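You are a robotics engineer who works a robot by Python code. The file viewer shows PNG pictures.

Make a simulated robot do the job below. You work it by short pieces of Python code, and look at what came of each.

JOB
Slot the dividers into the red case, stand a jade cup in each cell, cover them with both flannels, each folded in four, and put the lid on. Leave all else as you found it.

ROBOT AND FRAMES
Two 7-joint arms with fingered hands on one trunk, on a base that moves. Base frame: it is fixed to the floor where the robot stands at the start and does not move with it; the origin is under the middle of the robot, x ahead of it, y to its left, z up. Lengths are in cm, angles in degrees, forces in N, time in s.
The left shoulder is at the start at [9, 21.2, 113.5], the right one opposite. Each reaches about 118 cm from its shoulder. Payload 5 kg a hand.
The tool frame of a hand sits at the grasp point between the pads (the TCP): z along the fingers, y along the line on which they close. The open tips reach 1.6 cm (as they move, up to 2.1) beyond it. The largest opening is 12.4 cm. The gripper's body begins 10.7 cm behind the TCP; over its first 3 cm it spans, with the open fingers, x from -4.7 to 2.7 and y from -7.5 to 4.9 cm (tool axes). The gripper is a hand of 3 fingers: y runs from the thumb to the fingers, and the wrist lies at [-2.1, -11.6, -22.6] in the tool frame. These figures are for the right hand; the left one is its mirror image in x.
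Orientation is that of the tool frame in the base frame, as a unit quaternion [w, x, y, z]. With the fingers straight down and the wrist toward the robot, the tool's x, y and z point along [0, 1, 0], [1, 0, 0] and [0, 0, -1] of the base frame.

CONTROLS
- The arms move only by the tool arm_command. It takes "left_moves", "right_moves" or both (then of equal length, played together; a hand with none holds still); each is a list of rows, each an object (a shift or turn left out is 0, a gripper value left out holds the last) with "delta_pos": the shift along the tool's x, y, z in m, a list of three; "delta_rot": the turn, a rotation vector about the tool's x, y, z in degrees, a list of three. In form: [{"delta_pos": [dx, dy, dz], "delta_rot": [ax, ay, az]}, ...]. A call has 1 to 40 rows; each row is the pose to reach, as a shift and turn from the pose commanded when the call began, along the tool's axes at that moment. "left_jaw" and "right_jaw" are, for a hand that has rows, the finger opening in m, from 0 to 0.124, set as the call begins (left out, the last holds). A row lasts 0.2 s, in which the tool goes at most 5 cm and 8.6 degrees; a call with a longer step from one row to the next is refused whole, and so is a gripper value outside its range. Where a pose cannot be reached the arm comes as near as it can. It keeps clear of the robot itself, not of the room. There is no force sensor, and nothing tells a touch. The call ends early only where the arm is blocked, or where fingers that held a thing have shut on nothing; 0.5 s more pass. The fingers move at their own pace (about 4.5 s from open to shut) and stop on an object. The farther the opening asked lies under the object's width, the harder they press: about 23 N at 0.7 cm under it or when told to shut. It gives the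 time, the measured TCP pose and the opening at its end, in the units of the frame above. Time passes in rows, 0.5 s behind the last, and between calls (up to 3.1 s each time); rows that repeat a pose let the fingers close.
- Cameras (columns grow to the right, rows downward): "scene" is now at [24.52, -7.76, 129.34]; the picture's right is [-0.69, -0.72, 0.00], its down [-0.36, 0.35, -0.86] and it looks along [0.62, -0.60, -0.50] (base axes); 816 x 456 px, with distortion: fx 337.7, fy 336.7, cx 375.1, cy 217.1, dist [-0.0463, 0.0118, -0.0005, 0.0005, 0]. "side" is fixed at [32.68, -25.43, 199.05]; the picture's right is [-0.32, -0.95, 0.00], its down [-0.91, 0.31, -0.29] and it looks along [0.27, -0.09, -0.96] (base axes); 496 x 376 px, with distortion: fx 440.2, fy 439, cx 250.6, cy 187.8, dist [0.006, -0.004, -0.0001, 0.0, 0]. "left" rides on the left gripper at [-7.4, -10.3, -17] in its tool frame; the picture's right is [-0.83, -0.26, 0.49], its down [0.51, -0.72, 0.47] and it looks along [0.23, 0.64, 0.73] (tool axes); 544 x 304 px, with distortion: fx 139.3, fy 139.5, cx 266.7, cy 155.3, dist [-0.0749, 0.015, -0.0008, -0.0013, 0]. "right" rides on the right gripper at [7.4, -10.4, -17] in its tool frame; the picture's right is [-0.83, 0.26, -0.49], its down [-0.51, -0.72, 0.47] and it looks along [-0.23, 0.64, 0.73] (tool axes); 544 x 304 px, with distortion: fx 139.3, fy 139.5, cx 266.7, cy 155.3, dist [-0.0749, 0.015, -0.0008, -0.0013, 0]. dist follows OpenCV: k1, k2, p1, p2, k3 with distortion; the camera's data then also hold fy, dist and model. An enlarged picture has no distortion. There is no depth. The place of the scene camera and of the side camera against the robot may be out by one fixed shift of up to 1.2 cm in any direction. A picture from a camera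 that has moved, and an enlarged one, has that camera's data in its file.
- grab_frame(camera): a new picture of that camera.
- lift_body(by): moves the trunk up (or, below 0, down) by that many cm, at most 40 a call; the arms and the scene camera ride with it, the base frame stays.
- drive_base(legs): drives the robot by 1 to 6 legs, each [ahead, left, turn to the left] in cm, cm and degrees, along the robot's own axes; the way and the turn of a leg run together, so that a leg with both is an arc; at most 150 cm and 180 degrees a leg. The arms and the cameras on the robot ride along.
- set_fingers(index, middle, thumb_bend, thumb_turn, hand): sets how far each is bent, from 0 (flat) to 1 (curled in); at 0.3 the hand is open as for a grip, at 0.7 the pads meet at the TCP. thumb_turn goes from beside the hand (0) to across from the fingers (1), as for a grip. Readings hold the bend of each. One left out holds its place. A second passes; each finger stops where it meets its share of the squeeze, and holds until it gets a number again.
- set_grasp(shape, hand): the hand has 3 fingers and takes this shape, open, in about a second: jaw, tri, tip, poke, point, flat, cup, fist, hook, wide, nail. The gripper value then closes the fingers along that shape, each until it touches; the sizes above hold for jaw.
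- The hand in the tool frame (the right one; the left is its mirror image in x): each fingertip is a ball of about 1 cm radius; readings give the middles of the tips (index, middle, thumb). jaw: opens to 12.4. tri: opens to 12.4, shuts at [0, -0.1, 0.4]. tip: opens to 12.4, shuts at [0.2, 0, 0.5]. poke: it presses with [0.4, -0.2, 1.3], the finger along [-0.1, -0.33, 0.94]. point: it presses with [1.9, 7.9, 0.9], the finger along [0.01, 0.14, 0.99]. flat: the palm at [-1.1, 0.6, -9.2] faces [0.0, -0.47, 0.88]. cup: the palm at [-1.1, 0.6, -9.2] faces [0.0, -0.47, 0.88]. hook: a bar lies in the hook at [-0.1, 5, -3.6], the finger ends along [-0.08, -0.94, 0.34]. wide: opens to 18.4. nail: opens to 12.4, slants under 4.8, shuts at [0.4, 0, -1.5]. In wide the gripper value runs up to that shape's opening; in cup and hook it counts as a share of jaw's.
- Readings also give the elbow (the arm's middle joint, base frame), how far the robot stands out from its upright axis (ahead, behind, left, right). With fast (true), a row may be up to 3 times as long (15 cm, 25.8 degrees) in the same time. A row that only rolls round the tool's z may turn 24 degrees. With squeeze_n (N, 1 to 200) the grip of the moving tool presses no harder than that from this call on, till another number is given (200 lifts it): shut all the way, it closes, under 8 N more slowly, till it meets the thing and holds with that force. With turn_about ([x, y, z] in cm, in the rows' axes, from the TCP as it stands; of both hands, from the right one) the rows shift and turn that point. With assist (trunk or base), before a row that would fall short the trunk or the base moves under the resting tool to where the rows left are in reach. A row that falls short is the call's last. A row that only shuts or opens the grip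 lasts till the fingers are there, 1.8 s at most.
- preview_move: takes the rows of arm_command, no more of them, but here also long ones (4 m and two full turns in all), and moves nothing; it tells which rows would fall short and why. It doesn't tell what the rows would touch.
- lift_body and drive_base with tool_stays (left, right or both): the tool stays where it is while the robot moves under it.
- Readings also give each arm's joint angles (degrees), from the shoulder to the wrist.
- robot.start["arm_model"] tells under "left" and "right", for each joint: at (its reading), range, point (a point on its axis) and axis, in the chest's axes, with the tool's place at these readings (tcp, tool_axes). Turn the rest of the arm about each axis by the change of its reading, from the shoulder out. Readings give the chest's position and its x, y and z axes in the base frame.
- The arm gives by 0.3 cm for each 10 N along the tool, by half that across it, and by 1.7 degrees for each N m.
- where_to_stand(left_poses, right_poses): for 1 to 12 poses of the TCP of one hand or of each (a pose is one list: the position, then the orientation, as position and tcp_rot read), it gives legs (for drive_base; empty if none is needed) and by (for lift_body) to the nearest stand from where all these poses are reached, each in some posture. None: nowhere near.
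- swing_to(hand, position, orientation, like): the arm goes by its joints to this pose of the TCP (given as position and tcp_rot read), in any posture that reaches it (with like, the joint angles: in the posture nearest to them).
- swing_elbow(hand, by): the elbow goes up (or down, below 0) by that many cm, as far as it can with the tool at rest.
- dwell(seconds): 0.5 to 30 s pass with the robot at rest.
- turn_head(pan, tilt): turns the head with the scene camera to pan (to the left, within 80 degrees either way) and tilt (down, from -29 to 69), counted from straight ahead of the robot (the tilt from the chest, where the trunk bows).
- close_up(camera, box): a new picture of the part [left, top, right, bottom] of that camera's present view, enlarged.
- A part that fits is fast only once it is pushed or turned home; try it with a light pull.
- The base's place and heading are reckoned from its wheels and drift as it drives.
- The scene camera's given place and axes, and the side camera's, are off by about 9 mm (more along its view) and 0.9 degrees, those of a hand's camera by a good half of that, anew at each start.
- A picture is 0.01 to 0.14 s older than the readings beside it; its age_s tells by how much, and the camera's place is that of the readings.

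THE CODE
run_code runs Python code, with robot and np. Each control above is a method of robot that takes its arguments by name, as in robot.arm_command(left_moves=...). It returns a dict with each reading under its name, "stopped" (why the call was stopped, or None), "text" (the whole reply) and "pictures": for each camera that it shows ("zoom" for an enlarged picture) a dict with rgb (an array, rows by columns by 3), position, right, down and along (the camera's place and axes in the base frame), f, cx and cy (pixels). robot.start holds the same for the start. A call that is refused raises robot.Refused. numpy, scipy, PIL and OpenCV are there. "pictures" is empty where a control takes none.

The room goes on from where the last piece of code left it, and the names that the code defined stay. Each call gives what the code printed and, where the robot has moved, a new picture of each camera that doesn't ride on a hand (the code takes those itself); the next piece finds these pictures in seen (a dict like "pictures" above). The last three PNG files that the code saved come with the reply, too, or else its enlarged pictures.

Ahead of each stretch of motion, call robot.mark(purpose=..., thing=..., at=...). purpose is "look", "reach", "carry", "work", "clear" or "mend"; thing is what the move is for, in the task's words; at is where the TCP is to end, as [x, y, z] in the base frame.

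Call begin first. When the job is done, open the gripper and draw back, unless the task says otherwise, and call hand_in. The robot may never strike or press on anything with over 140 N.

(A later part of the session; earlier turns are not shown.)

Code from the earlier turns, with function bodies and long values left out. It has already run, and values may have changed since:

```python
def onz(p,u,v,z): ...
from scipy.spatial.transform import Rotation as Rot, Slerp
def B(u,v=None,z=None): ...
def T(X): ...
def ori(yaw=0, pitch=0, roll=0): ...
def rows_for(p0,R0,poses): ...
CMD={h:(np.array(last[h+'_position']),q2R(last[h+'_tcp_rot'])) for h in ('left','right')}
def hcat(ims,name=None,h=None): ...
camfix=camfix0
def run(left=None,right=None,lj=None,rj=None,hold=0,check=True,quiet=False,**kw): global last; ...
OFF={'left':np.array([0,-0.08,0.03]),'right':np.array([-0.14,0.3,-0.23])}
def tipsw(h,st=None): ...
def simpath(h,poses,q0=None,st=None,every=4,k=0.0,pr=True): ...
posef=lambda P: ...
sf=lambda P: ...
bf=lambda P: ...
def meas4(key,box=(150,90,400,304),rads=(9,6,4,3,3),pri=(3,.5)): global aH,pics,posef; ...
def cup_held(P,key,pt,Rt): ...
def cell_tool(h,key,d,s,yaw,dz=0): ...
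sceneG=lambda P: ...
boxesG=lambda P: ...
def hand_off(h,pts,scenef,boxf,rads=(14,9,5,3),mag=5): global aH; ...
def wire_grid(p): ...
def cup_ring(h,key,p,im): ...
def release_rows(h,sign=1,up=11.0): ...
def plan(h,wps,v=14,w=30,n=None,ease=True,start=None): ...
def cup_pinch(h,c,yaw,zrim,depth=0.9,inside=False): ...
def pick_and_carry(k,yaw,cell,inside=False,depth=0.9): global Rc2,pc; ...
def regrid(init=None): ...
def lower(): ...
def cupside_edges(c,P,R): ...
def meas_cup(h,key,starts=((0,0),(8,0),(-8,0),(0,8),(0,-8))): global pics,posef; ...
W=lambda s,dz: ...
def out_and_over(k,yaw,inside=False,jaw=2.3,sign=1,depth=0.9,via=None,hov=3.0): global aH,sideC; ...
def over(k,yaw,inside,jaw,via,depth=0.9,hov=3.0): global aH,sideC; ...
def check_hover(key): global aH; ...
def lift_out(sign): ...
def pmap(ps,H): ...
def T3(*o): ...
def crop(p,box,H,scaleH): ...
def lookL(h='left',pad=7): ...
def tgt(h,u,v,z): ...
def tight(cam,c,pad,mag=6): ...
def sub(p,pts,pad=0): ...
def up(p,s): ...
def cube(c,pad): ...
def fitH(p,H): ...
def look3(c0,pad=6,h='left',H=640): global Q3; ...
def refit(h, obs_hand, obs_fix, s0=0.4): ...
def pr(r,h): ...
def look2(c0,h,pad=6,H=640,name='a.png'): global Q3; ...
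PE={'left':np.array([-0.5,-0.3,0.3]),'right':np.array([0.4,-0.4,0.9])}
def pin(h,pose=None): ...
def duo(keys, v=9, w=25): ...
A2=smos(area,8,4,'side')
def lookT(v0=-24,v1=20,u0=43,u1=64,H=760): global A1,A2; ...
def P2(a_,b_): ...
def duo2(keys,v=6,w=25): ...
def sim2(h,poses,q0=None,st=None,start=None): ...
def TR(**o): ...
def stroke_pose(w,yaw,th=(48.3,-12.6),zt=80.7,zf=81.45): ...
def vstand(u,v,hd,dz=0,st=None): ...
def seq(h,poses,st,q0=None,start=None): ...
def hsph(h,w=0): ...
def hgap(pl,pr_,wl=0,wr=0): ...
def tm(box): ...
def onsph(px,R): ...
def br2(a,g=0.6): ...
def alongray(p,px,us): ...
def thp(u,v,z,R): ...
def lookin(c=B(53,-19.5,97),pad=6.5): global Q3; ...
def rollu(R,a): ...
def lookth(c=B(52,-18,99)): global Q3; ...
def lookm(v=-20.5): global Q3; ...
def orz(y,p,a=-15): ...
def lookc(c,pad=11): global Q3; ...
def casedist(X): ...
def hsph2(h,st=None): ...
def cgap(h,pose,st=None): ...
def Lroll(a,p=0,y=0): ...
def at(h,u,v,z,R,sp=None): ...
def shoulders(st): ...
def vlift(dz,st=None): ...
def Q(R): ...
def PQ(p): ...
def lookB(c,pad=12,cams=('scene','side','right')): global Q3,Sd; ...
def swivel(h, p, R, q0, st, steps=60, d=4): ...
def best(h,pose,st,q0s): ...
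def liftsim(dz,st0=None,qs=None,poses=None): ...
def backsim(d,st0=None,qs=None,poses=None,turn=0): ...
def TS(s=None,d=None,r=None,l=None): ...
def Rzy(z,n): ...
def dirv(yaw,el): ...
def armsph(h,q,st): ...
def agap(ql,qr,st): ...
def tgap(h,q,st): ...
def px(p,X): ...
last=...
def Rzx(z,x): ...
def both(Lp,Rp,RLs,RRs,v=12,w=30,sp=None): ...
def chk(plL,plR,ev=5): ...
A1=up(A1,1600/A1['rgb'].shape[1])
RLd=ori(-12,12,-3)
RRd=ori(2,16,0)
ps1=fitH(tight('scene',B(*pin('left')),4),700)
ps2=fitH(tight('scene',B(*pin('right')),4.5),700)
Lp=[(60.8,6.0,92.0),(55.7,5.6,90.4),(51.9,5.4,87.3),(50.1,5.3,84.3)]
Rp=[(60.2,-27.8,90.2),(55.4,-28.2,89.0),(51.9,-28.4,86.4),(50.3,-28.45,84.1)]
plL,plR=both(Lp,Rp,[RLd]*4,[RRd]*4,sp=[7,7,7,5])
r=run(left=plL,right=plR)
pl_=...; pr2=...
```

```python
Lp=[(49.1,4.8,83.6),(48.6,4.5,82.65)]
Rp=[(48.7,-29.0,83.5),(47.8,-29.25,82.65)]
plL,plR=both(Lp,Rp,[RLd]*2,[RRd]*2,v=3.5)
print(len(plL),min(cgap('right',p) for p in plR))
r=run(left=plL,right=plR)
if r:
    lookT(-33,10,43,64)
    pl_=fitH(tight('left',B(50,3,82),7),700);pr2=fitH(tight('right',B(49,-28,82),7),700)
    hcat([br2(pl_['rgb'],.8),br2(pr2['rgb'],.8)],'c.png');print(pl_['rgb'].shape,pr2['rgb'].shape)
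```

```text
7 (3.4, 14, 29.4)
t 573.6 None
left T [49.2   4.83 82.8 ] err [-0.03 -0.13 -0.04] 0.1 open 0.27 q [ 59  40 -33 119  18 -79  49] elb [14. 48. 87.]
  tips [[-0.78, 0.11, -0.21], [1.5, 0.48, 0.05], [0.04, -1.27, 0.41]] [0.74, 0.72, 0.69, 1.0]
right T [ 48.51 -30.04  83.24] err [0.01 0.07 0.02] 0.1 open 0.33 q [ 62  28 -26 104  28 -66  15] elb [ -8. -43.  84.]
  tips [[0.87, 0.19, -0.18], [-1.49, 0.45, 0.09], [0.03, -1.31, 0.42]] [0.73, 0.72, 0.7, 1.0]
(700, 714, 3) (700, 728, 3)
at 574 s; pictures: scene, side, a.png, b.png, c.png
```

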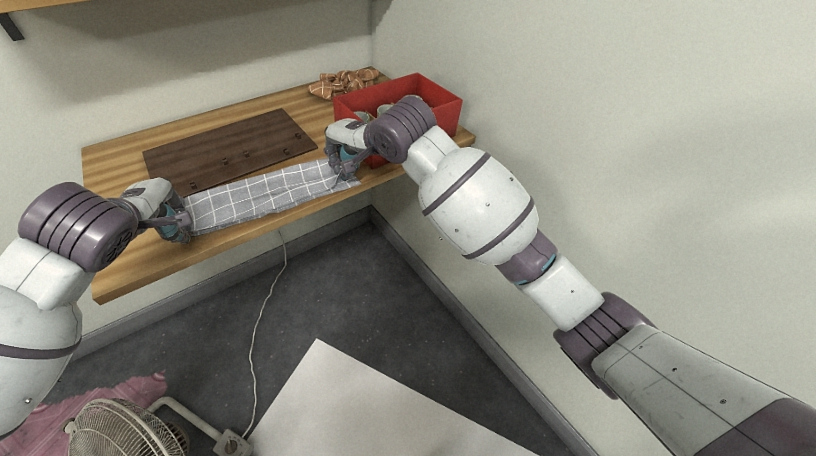

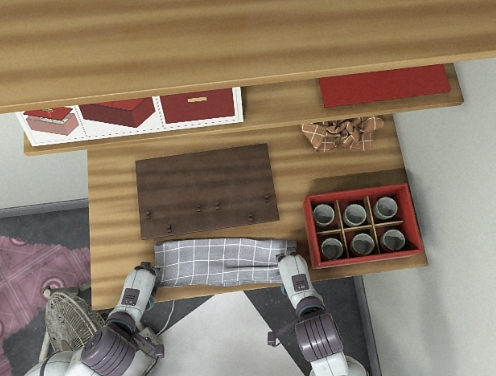

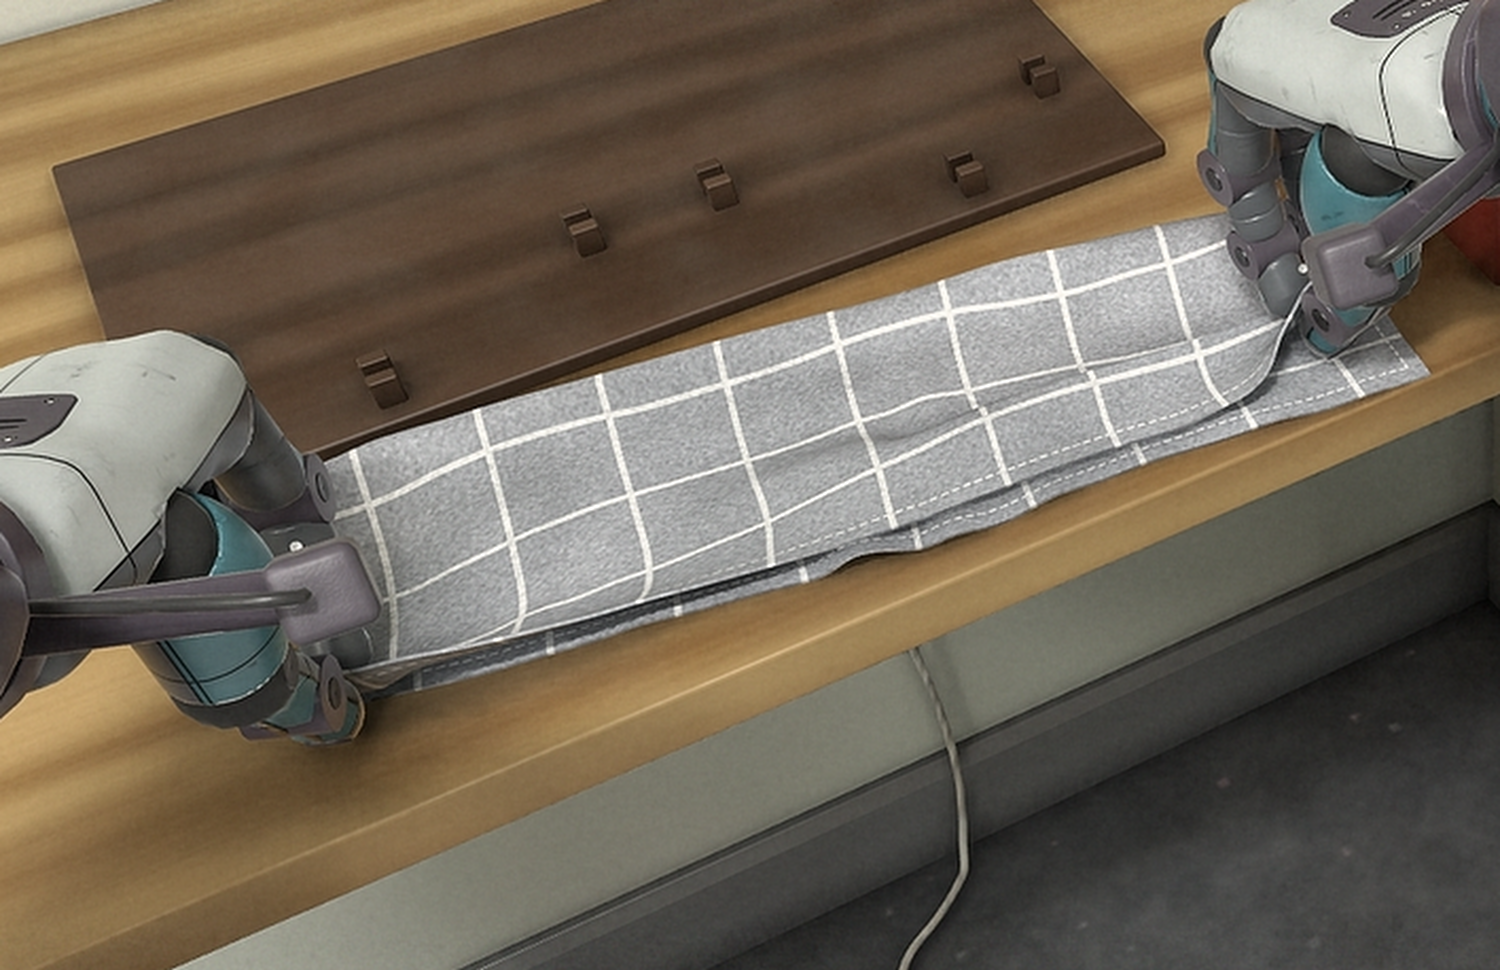

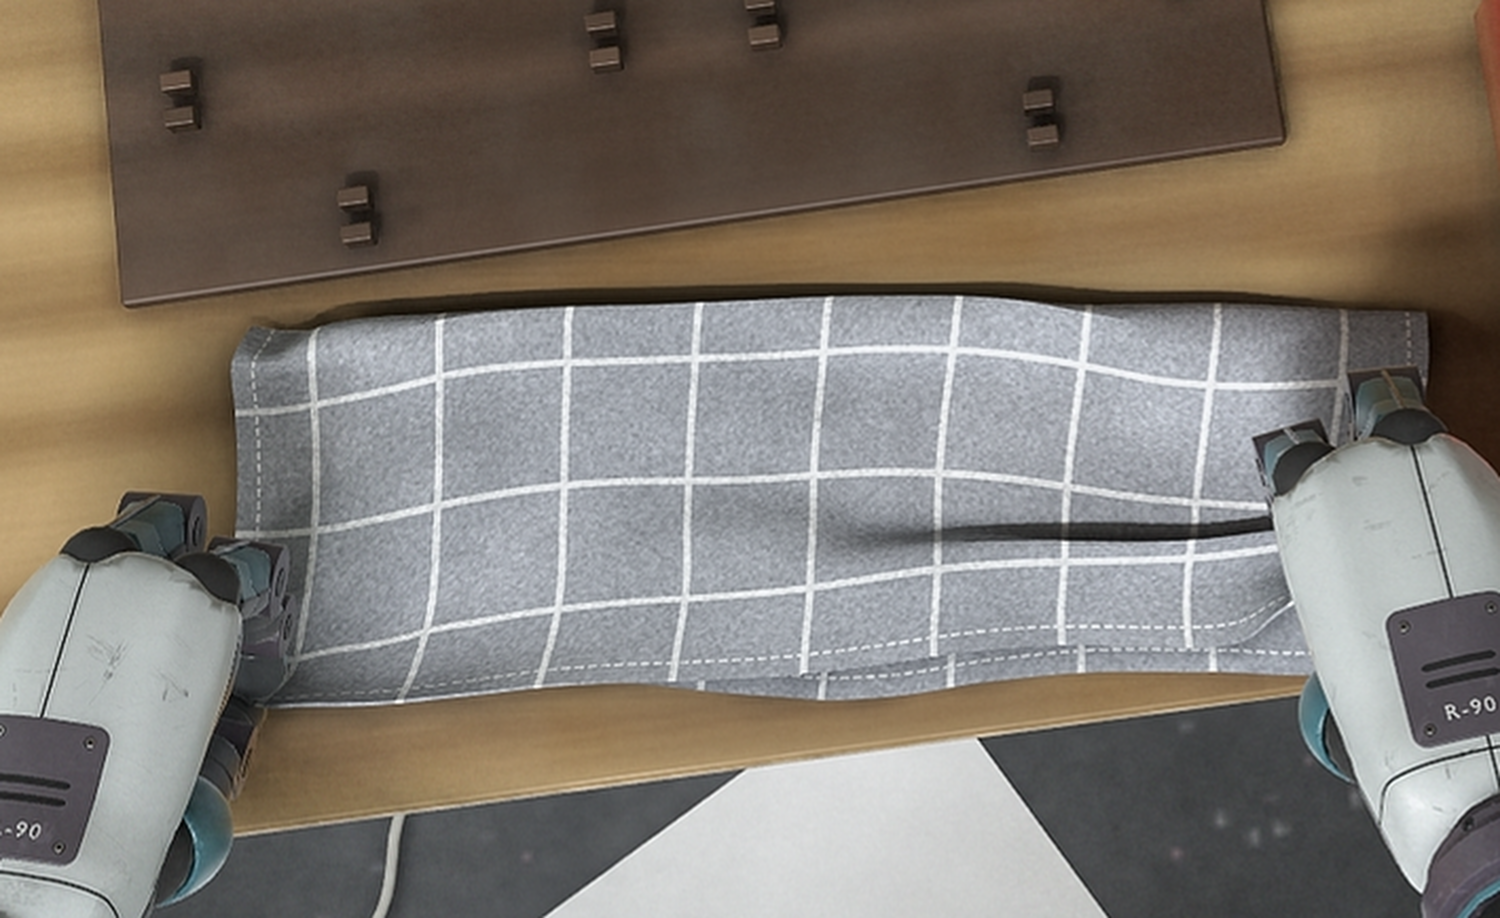

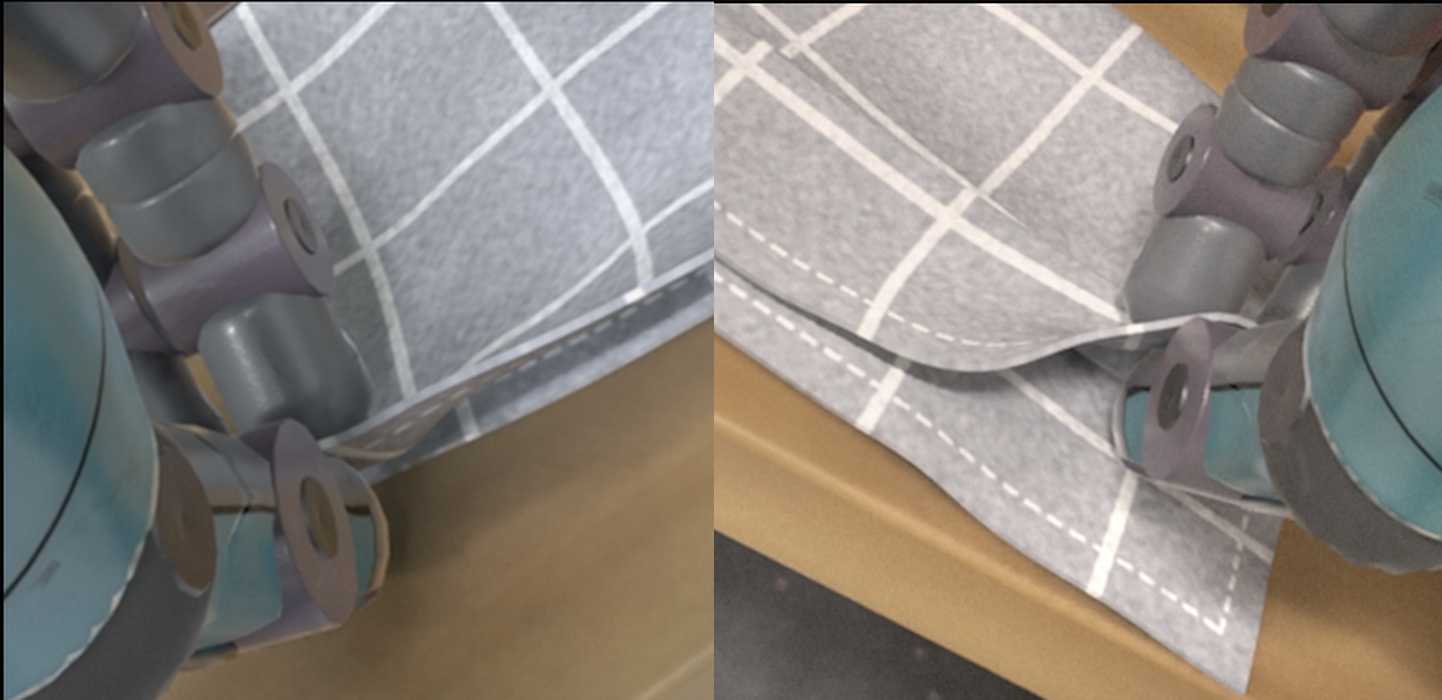

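```python
Lp=[(48.3,4.6,83.1),(47.8,4.8,83.8),(47.8,5,86),(49.5,4,92)]
Rp=[(47.5,-29.25,83.1),(46.9,-29.25,83.8),(46.6,-29.2,86.5),(46.8,-27.5,93)]
plL,plR=both(Lp,Rp,[RLd,RLd,RLd,ori(-20,10,-3)],[RRd,RRd,RRd,ori(8,14,0)],sp=[1.0,1.3,4,9])
print(len(plL),min(cgap('right',p) for p in plR))
robot.mark(purpose='clear',thing='grey flannel',at=[float(x) for x in plR[-1][0]])
r=run(left=plL,right=plR,lj=5.8,rj=6.0)
if r:
    lookT(-33,10,43,64)
    pl_=fitH(tight('left',B(50,1,81),7),700);pr2=fitH(tight('right',B(49,-28,81),7),700)
    hcat([br2(pl_['rgb'],.8),br2(pr2['rgb'],.8)],'c.png');print(pl_['rgb'].shape,pr2['rgb'].shape)
```

```text
17 (3.4, 14, 29.4)
t 578.8 None
left T [50.17  4.37 92.19] err [-0.02 -0.05  0.01] 0.3 open 5.66 q [ 68  42 -31 119  32 -83  41] elb [19. 47. 92.]
  tips [[-0.87, 3.77, 0.54], [1.59, 3.93, 0.57], [-0.02, -3.97, 0.24]] [0.51, 0.51, 0.53, 1.0]
right T [ 47.61 -28.33  93.55] err [ 0.06  0.   -0.02] 0.1 open 5.88 q [ 70  28 -26 107  37 -77  12] elb [ -4. -44.  88.]
  tips [[0.78, 3.9, 0.53], [-1.65, 3.95, 0.52], [0.01, -4.01, 0.35]] [0.51, 0.51, 0.51, 1.0]
(700, 715, 3) (700, 666, 3)
at 579 s; pictures: scene, side, a.png, b.png, c.png
```

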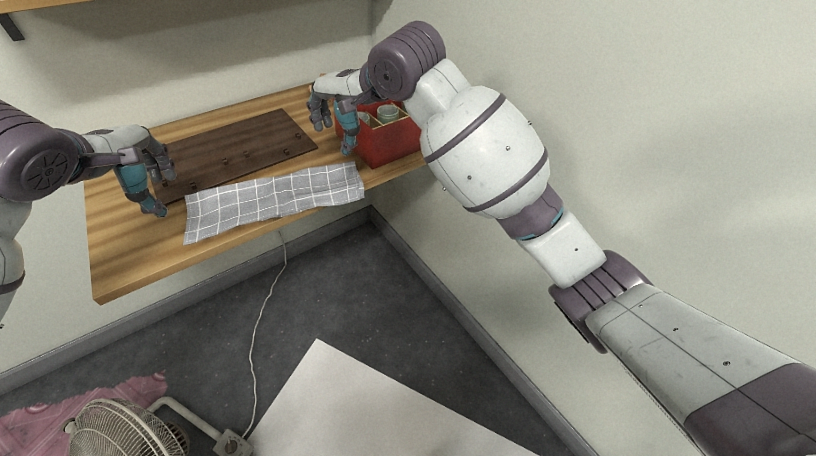

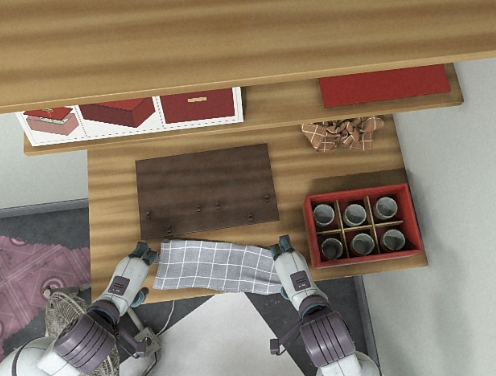

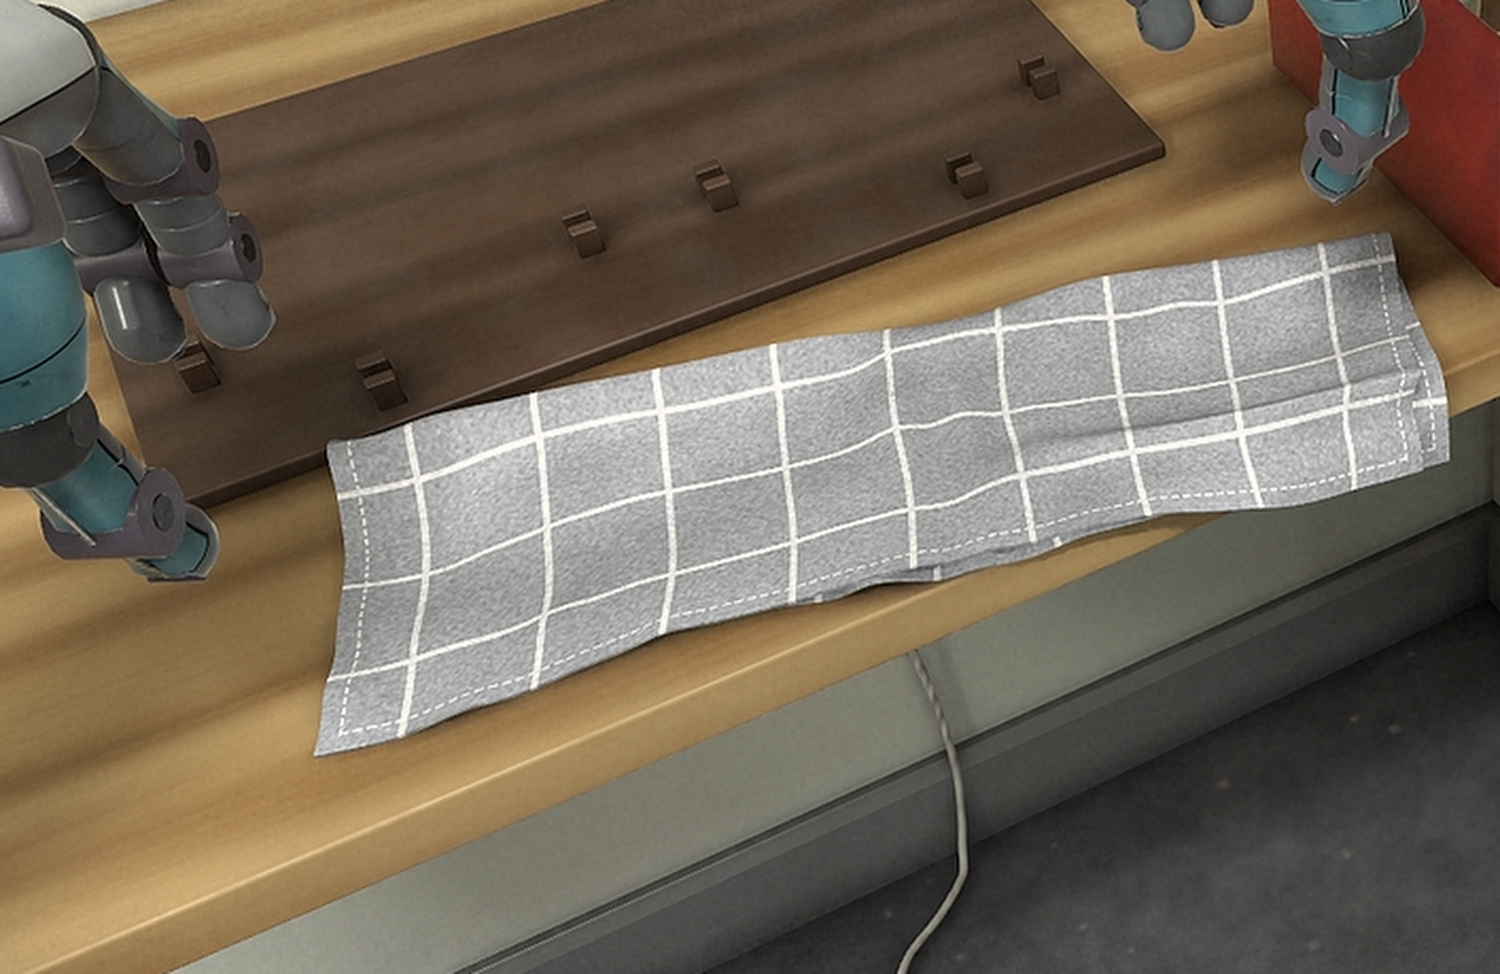

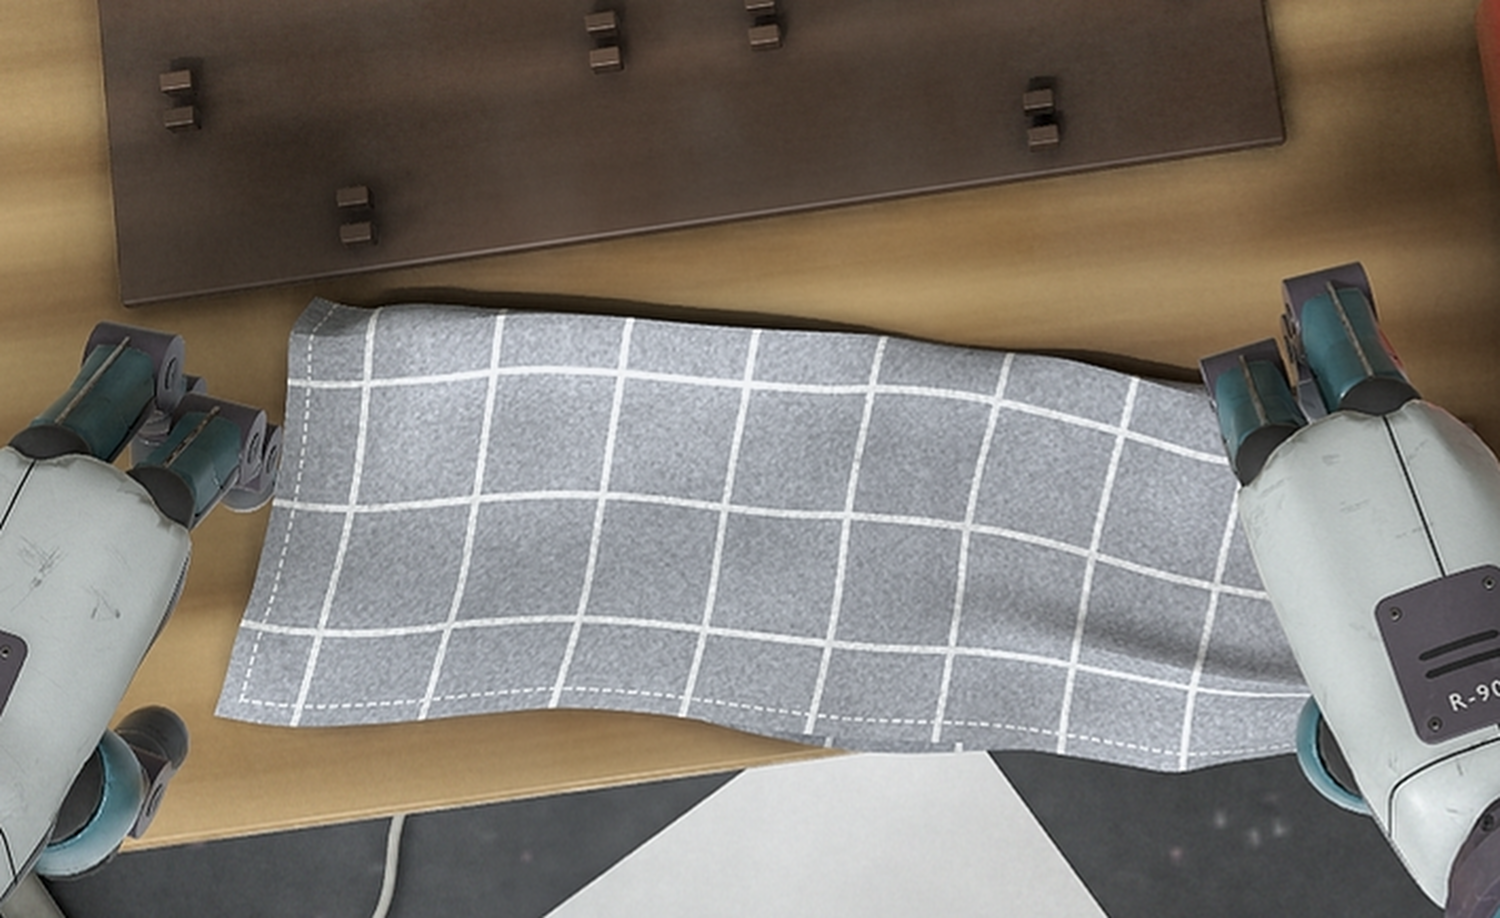

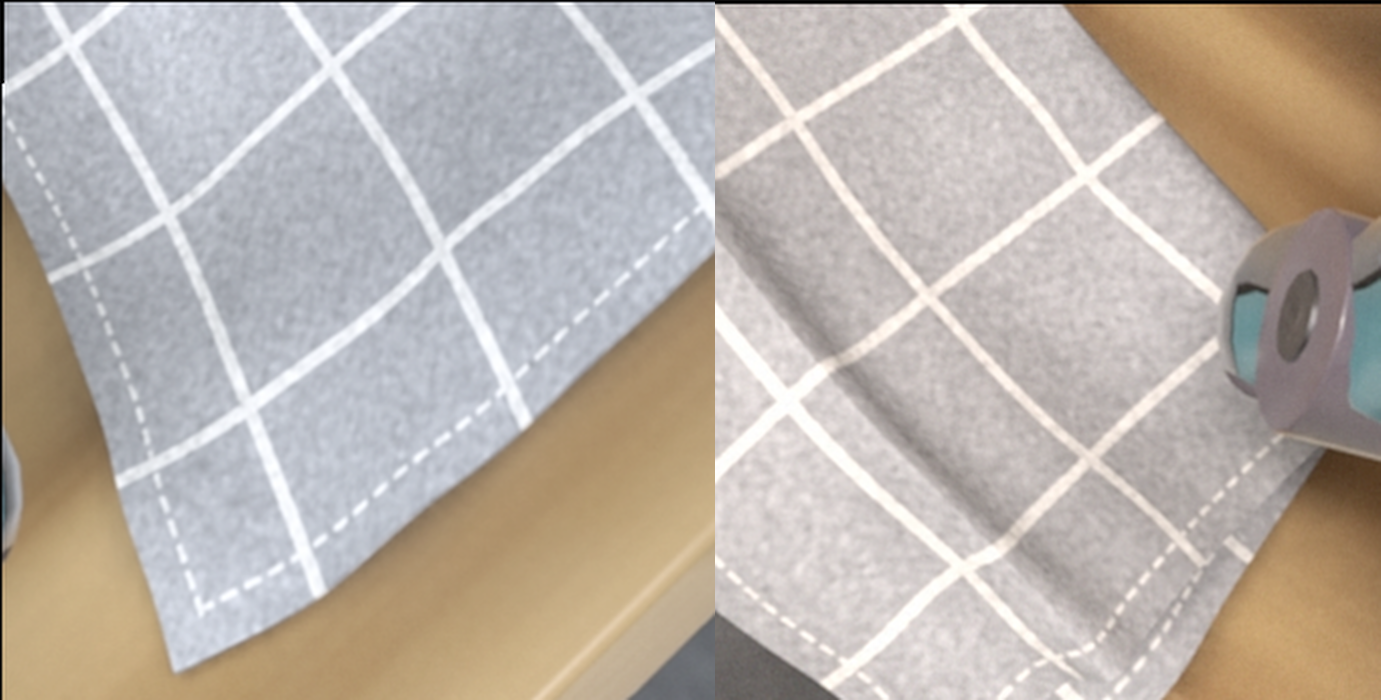

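```python
M={}
for nm,a_,b_ in [('t5',(913,567),(809,733)),('b5',(936,580),(828,747)),('x51',(911,509),(829,645)),('x52',(896,430),(848,517)),('x53',(888,351),(874,388)),('x41',(794,542),(705,631)),('x61',(1021,474),(951,651)),('x43',(778,386),(749,384)),('x63',(999,329),(999,401)),('x42',(787,467),(724,507)),('x62',(1006,411),(966,527))]:
    M[nm]=P2(a_,b_)[0]; print(nm,P2(a_,b_))
print('fold5',T(onz(camfix(A2),884,337,81.2)).round(1))
for k in '123': d=M['x4'+k]-M['x6'+k]; print(np.degrees(np.arctan2(d[1],d[0])).round(1),(M['x4'+k]+M['x6'+k])/2)
print(last['right_shape'],last['left_shape'],OFF)
```

```text
t5 (array([ 44.73, -12.35,  81.33]), 0.05)
b5 (array([ 44.26, -12.86,  80.82]), 0.05)
x51 (array([ 47.31, -13.3 ,  81.32]), 0.08)
x52 (array([ 51.17, -14.34,  81.4 ]), 0.08)
x53 (array([ 55.09, -15.65,  81.57]), 0.09)
x41 (array([48.27, -9.48, 81.04]), 0.09)
x61 (array([ 46.62, -17.06,  81.54]), 0.08)
x43 (array([ 55.77, -11.7 ,  81.28]), 0.09)
x63 (array([ 54.18, -19.55,  81.45]), 0.09)
x42 (array([ 52.04, -10.52,  80.89]), 0.14)
x62 (array([ 50.41, -18.04,  81.03]), 0.12)
fold5 [ 56.7 -16.1  81.2]
77.7 [ 47.45 -13.27  81.29]
77.8 [ 51.22 -14.28  80.96]
78.5 [ 54.98 -15.62  81.37]
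jaw jaw {'left': array([-0.34,  0.02,  0.04]), 'right': array([-0.35,  0.5 , -0.3 ])}
at 579 s; pictures: none, as the robot has not moved
```

```python
def lean(R,a,hd): # tip the wrist toward heading hd (table degrees) by a degrees
    return Rot.from_rotvec(B(-np.sin(np.radians(hd)),np.cos(np.radians(hd)),0)*np.radians(a)).as_matrix()@R
PN=np.array([46.6,-13.3]);PF=np.array([54.9,-15.6]);hd=-14
PE['left']=np.array([0.2,0,0.3]);PE['right']=np.array([-0.2,0,0.3])
for aR,aL in [(0,0),(5,5),(8,8),(10,10),(13,13)]:
    RR=lean(ori(hd+90,0),-aR,hd); RL=lean(ori(hd-90,0),aL,hd)
    pR=at('right',*PN,82,RR);pL=at('left',*PF,82,RL)
    plL=plan('left',[at('left',55,-5,92,lean(ori(hd-55,3),aL,hd)),at('left',*PF,88,RL),pL],v=14,w=36);plR=plan('right',[at('right',45,-22,93,lean(ori(hd+60,5),-aR,hd)),at('right',*PN,88,RR),pR],v=14,w=36,n=len(plL))
    n=max(len(plL),len(plR)); plL+= [plL[-1]]*(n-len(plL)); plR+=[plR[-1]]*(n-len(plR))
    ol=simpath('left',plL,pr=False)[-1];o=simpath('right',plR,pr=False)[-1]
    print(aR,aL,hgap(pL,pR,6,6),ol[0].round(),T(ol[1][3]).round(),o[0].round(),T(o[1][3]).round())
    print('   ',robot.preview_move(left_moves=rows_for(*CMD['left'],plL),right_moves=rows_for(*CMD['right'],plR))['text'][:170].replace('\n',' | '))
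```

```text
0 0 (np.float64(1.2), (2, 3)) [ 90.  19. -47.  66.  80. -81. -55.] [29. 26. 97.] [ 81.  18. -41.  82.  74. -88. -50.] [  6. -38.  92.]
    every row is in reach | left fingertips at the last pose, as now bent (base frame): [[48.1, -29.7, 81.7], [50.3, -30.9, 81.7], [52.3, -23.1, 81.9]] | right fingertips at the 
5 5 (np.float64(3.3), (2, 3)) [ 91.  16. -46.  61.  81. -85. -55.] [29. 24. 98.] [ 80.  20. -42.  86.  72. -84. -50.] [  5. -40.  91.]
    every row is in reach | left fingertips at the last pose, as now bent (base frame): [[48.1, -29.7, 81.9], [50.3, -30.9, 81.6], [52.3, -23.1, 82.0]] | right fingertips at the 
8 8 (np.float64(4.5), (2, 2)) [ 92.  15. -45.  57.  82. -88. -56.] [29. 22. 98.] [ 80.  21. -43.  88.  71. -82. -50.] [  4. -40.  91.]
    every row is in reach | left fingertips at the last pose, as now bent (base frame): [[48.1, -29.7, 81.9], [50.3, -30.8, 81.6], [52.3, -23.1, 82.0]] | right fingertips at the 
10 10 (np.float64(4.6), (10, 9)) [ 92.  14. -45.  55.  82. -89. -56.] [29. 22. 99.] [ 79.  22. -43.  90.  70. -80. -51.] [  4. -41.  91.]
    every row is in reach | left fingertips at the last pose, as now bent (base frame): [[48.1, -29.7, 81.9], [50.3, -30.8, 81.5], [52.3, -23.1, 82.0]] | right fingertips at the 
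13 13 (np.float64(4.6), (10, 9)) [ 93.  13. -44.  51.  83. -91. -56.] [ 29.  20. 100.] [ 79.  23. -44.  92.  69. -78. -51.] [  3. -41.  91.]
    every row is in reach | left fingertips at the last pose, as now bent (base frame): [[48.1, -29.7, 82.0], [50.2, -30.8, 81.4], [52.3, -23.1, 82.0]] | right fingertips at the
at 579 s; pictures: scene, side
```

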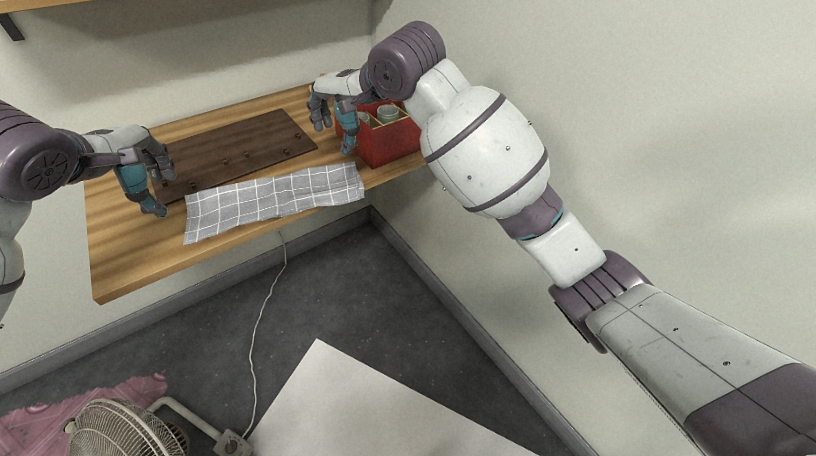

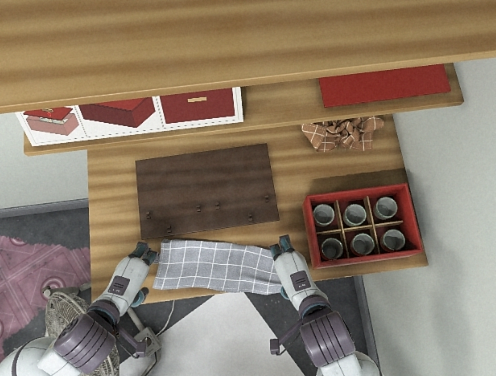

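```python
RRp=lean(ori(hd+90,1.5),-6,hd); RLp=lean(ori(hd-90,2),3,hd)
zp=81.62
Lp=[(55.5,-6,91),(PF[0],PF[1]+0.5,85.5),(*PF,82.6),(*PF,zp)]
Rp=[(45.3,-21,92),(PN[0],PN[1]-0.5,85.5),(*PN,82.6),(*PN,zp)]
plL,plR=both(Lp,Rp,[lean(ori(hd-55,4),3,hd),RLp,RLp,RLp],[lean(ori(hd+62,5),-6,hd),RRp,RRp,RRp],w=38,sp=[14,12,6,2])
print(len(plL),min(hgap(a,b,6,6)[0] for a,b in zip(plL,plR)),min(cgap('right',p) for p in plR))
robot.mark(purpose='reach',thing='grey flannel',at=[float(x) for x in plR[-1][0]])
r=run(left=plL,right=plR)
if r:
    print(T(tipsw('left')).round(1),T(tipsw('right')).round(1))
    lookc(B(51,-14.5,82),9)
```

```text
20 2.4 (7.3, 4, 29.4)
t 583.3 None
left T [ 54.97 -15.56  82.23] err [-0.09 -0.07  0.34] 0.3 open 5.68 q [ 89  17 -44  63  80 -84 -56] elb [28. 25. 97.]
  tips [[-0.87, 3.77, 0.54], [1.59, 3.93, 0.57], [-0.02, -3.97, 0.24]] [0.51, 0.51, 0.53, 1.0]
right T [ 46.76 -13.61  82.6 ] err [-0.06  0.07  0.4 ] 0.2 open 5.95 q [ 79  20 -41  86  72 -83 -51] elb [  4. -40.  91.]
  tips [[0.78, 3.9, 0.53], [-1.65, 3.95, 0.52], [-0.18, -4.03, 0.29]] [0.51, 0.51, 0.5, 1.0]
[[ 52.9 -19.1  81.9]
 [ 55.2 -19.8  81.7]
 [ 55.6 -11.8  81.9]] [[ 46.6  -9.2  81.8]
 [ 48.9  -9.8  82.1]
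 [ 45.5 -17.1  81.9]]
[(800, 920, 3), (800, 899, 3), (900, 812, 3)]
at 583 s; pictures: scene, side, a.png, b.png, c.png
```

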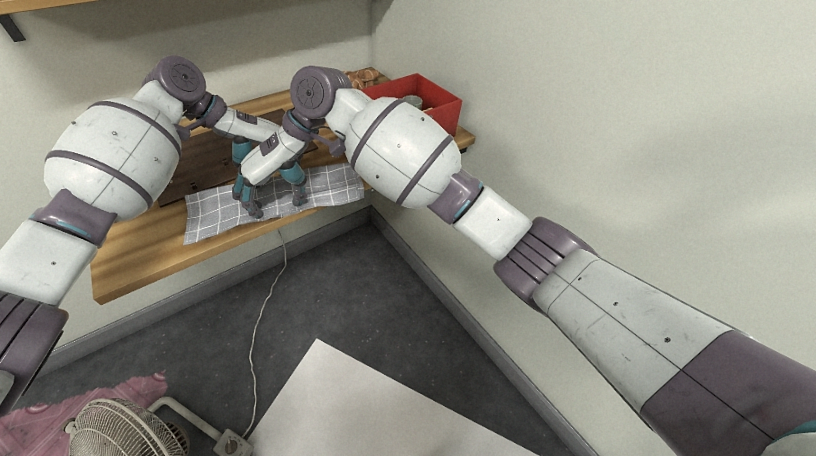

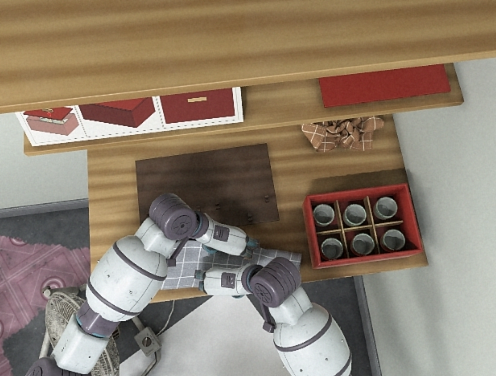

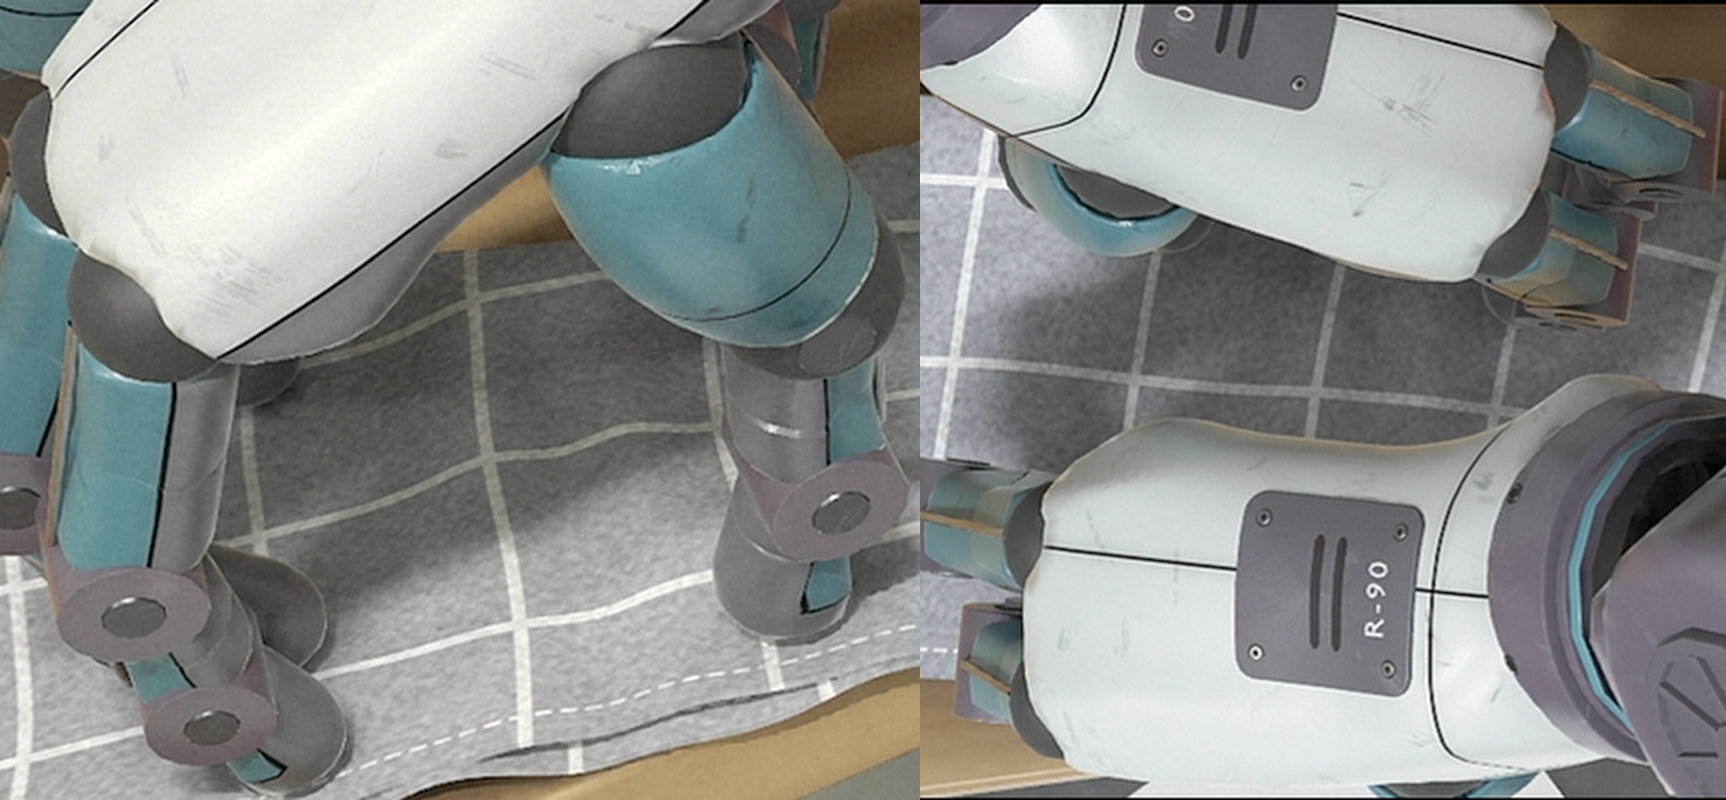

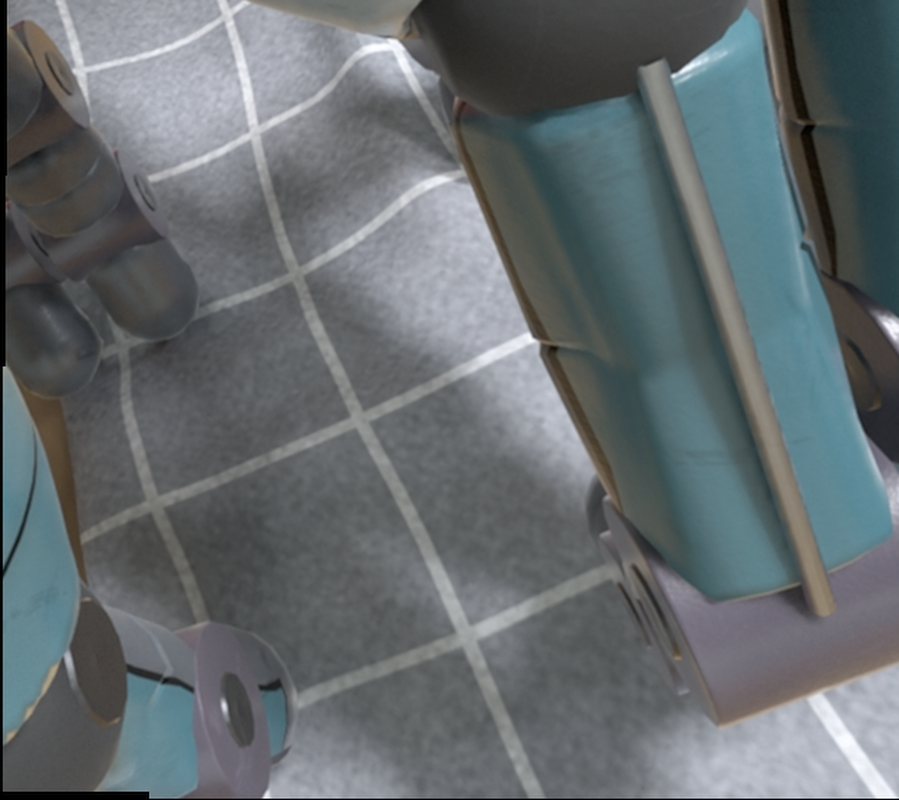

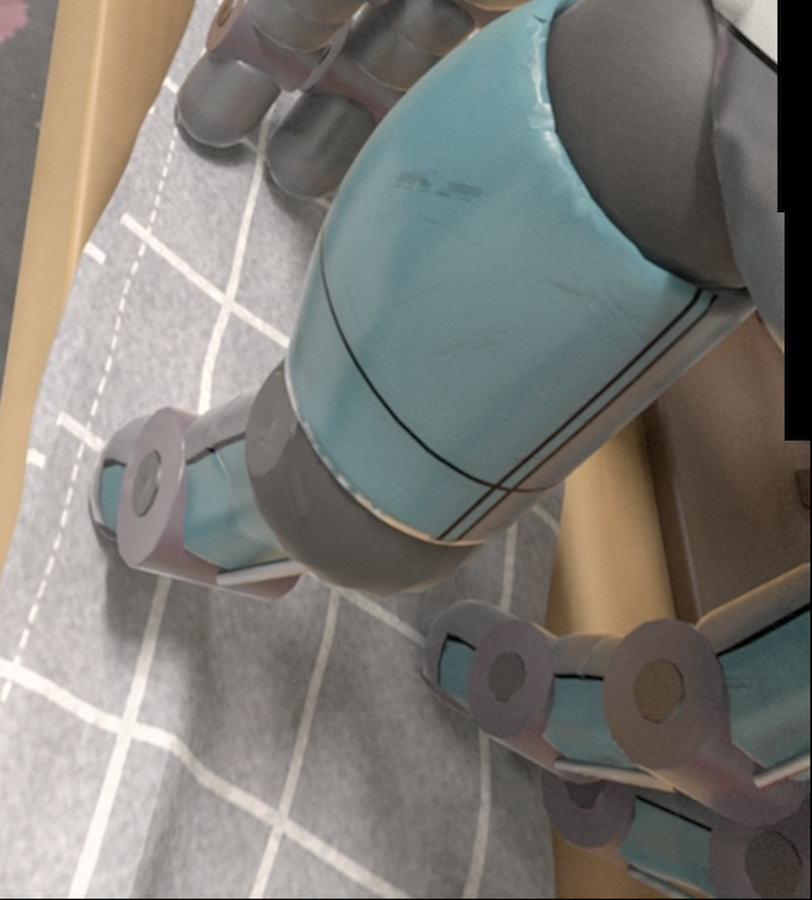

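```python
r=robot.set_fingers(index=.61,middle=.61,thumb_bend=.61,hand='right'); pr(r,'right')
r=robot.set_fingers(index=.66,middle=.66,thumb_bend=.66,hand='left'); pr(r,'left'); last=r
lookc(B(51,-14.5,82),9)
```

```text
584.2 [ 46.78 -13.68  82.63] 3.71 [0.6, 0.61, 0.59, 1.0] [[0.82, 2.48, 0.5], [-1.6, 2.36, 0.53], [0.18, -2.78, 0.41]]
585.6 [ 55.05 -15.49  82.26] 1.92 [0.66, 0.66, 0.66, 1.0] [[-0.73, 1.64, 0.48], [1.59, 1.65, 0.5], [-0.31, -1.8, 0.39]]
[(800, 918, 3), (800, 907, 3), (900, 813, 3)]
at 586 s; pictures: scene, side, a.png, b.png, c.png
```

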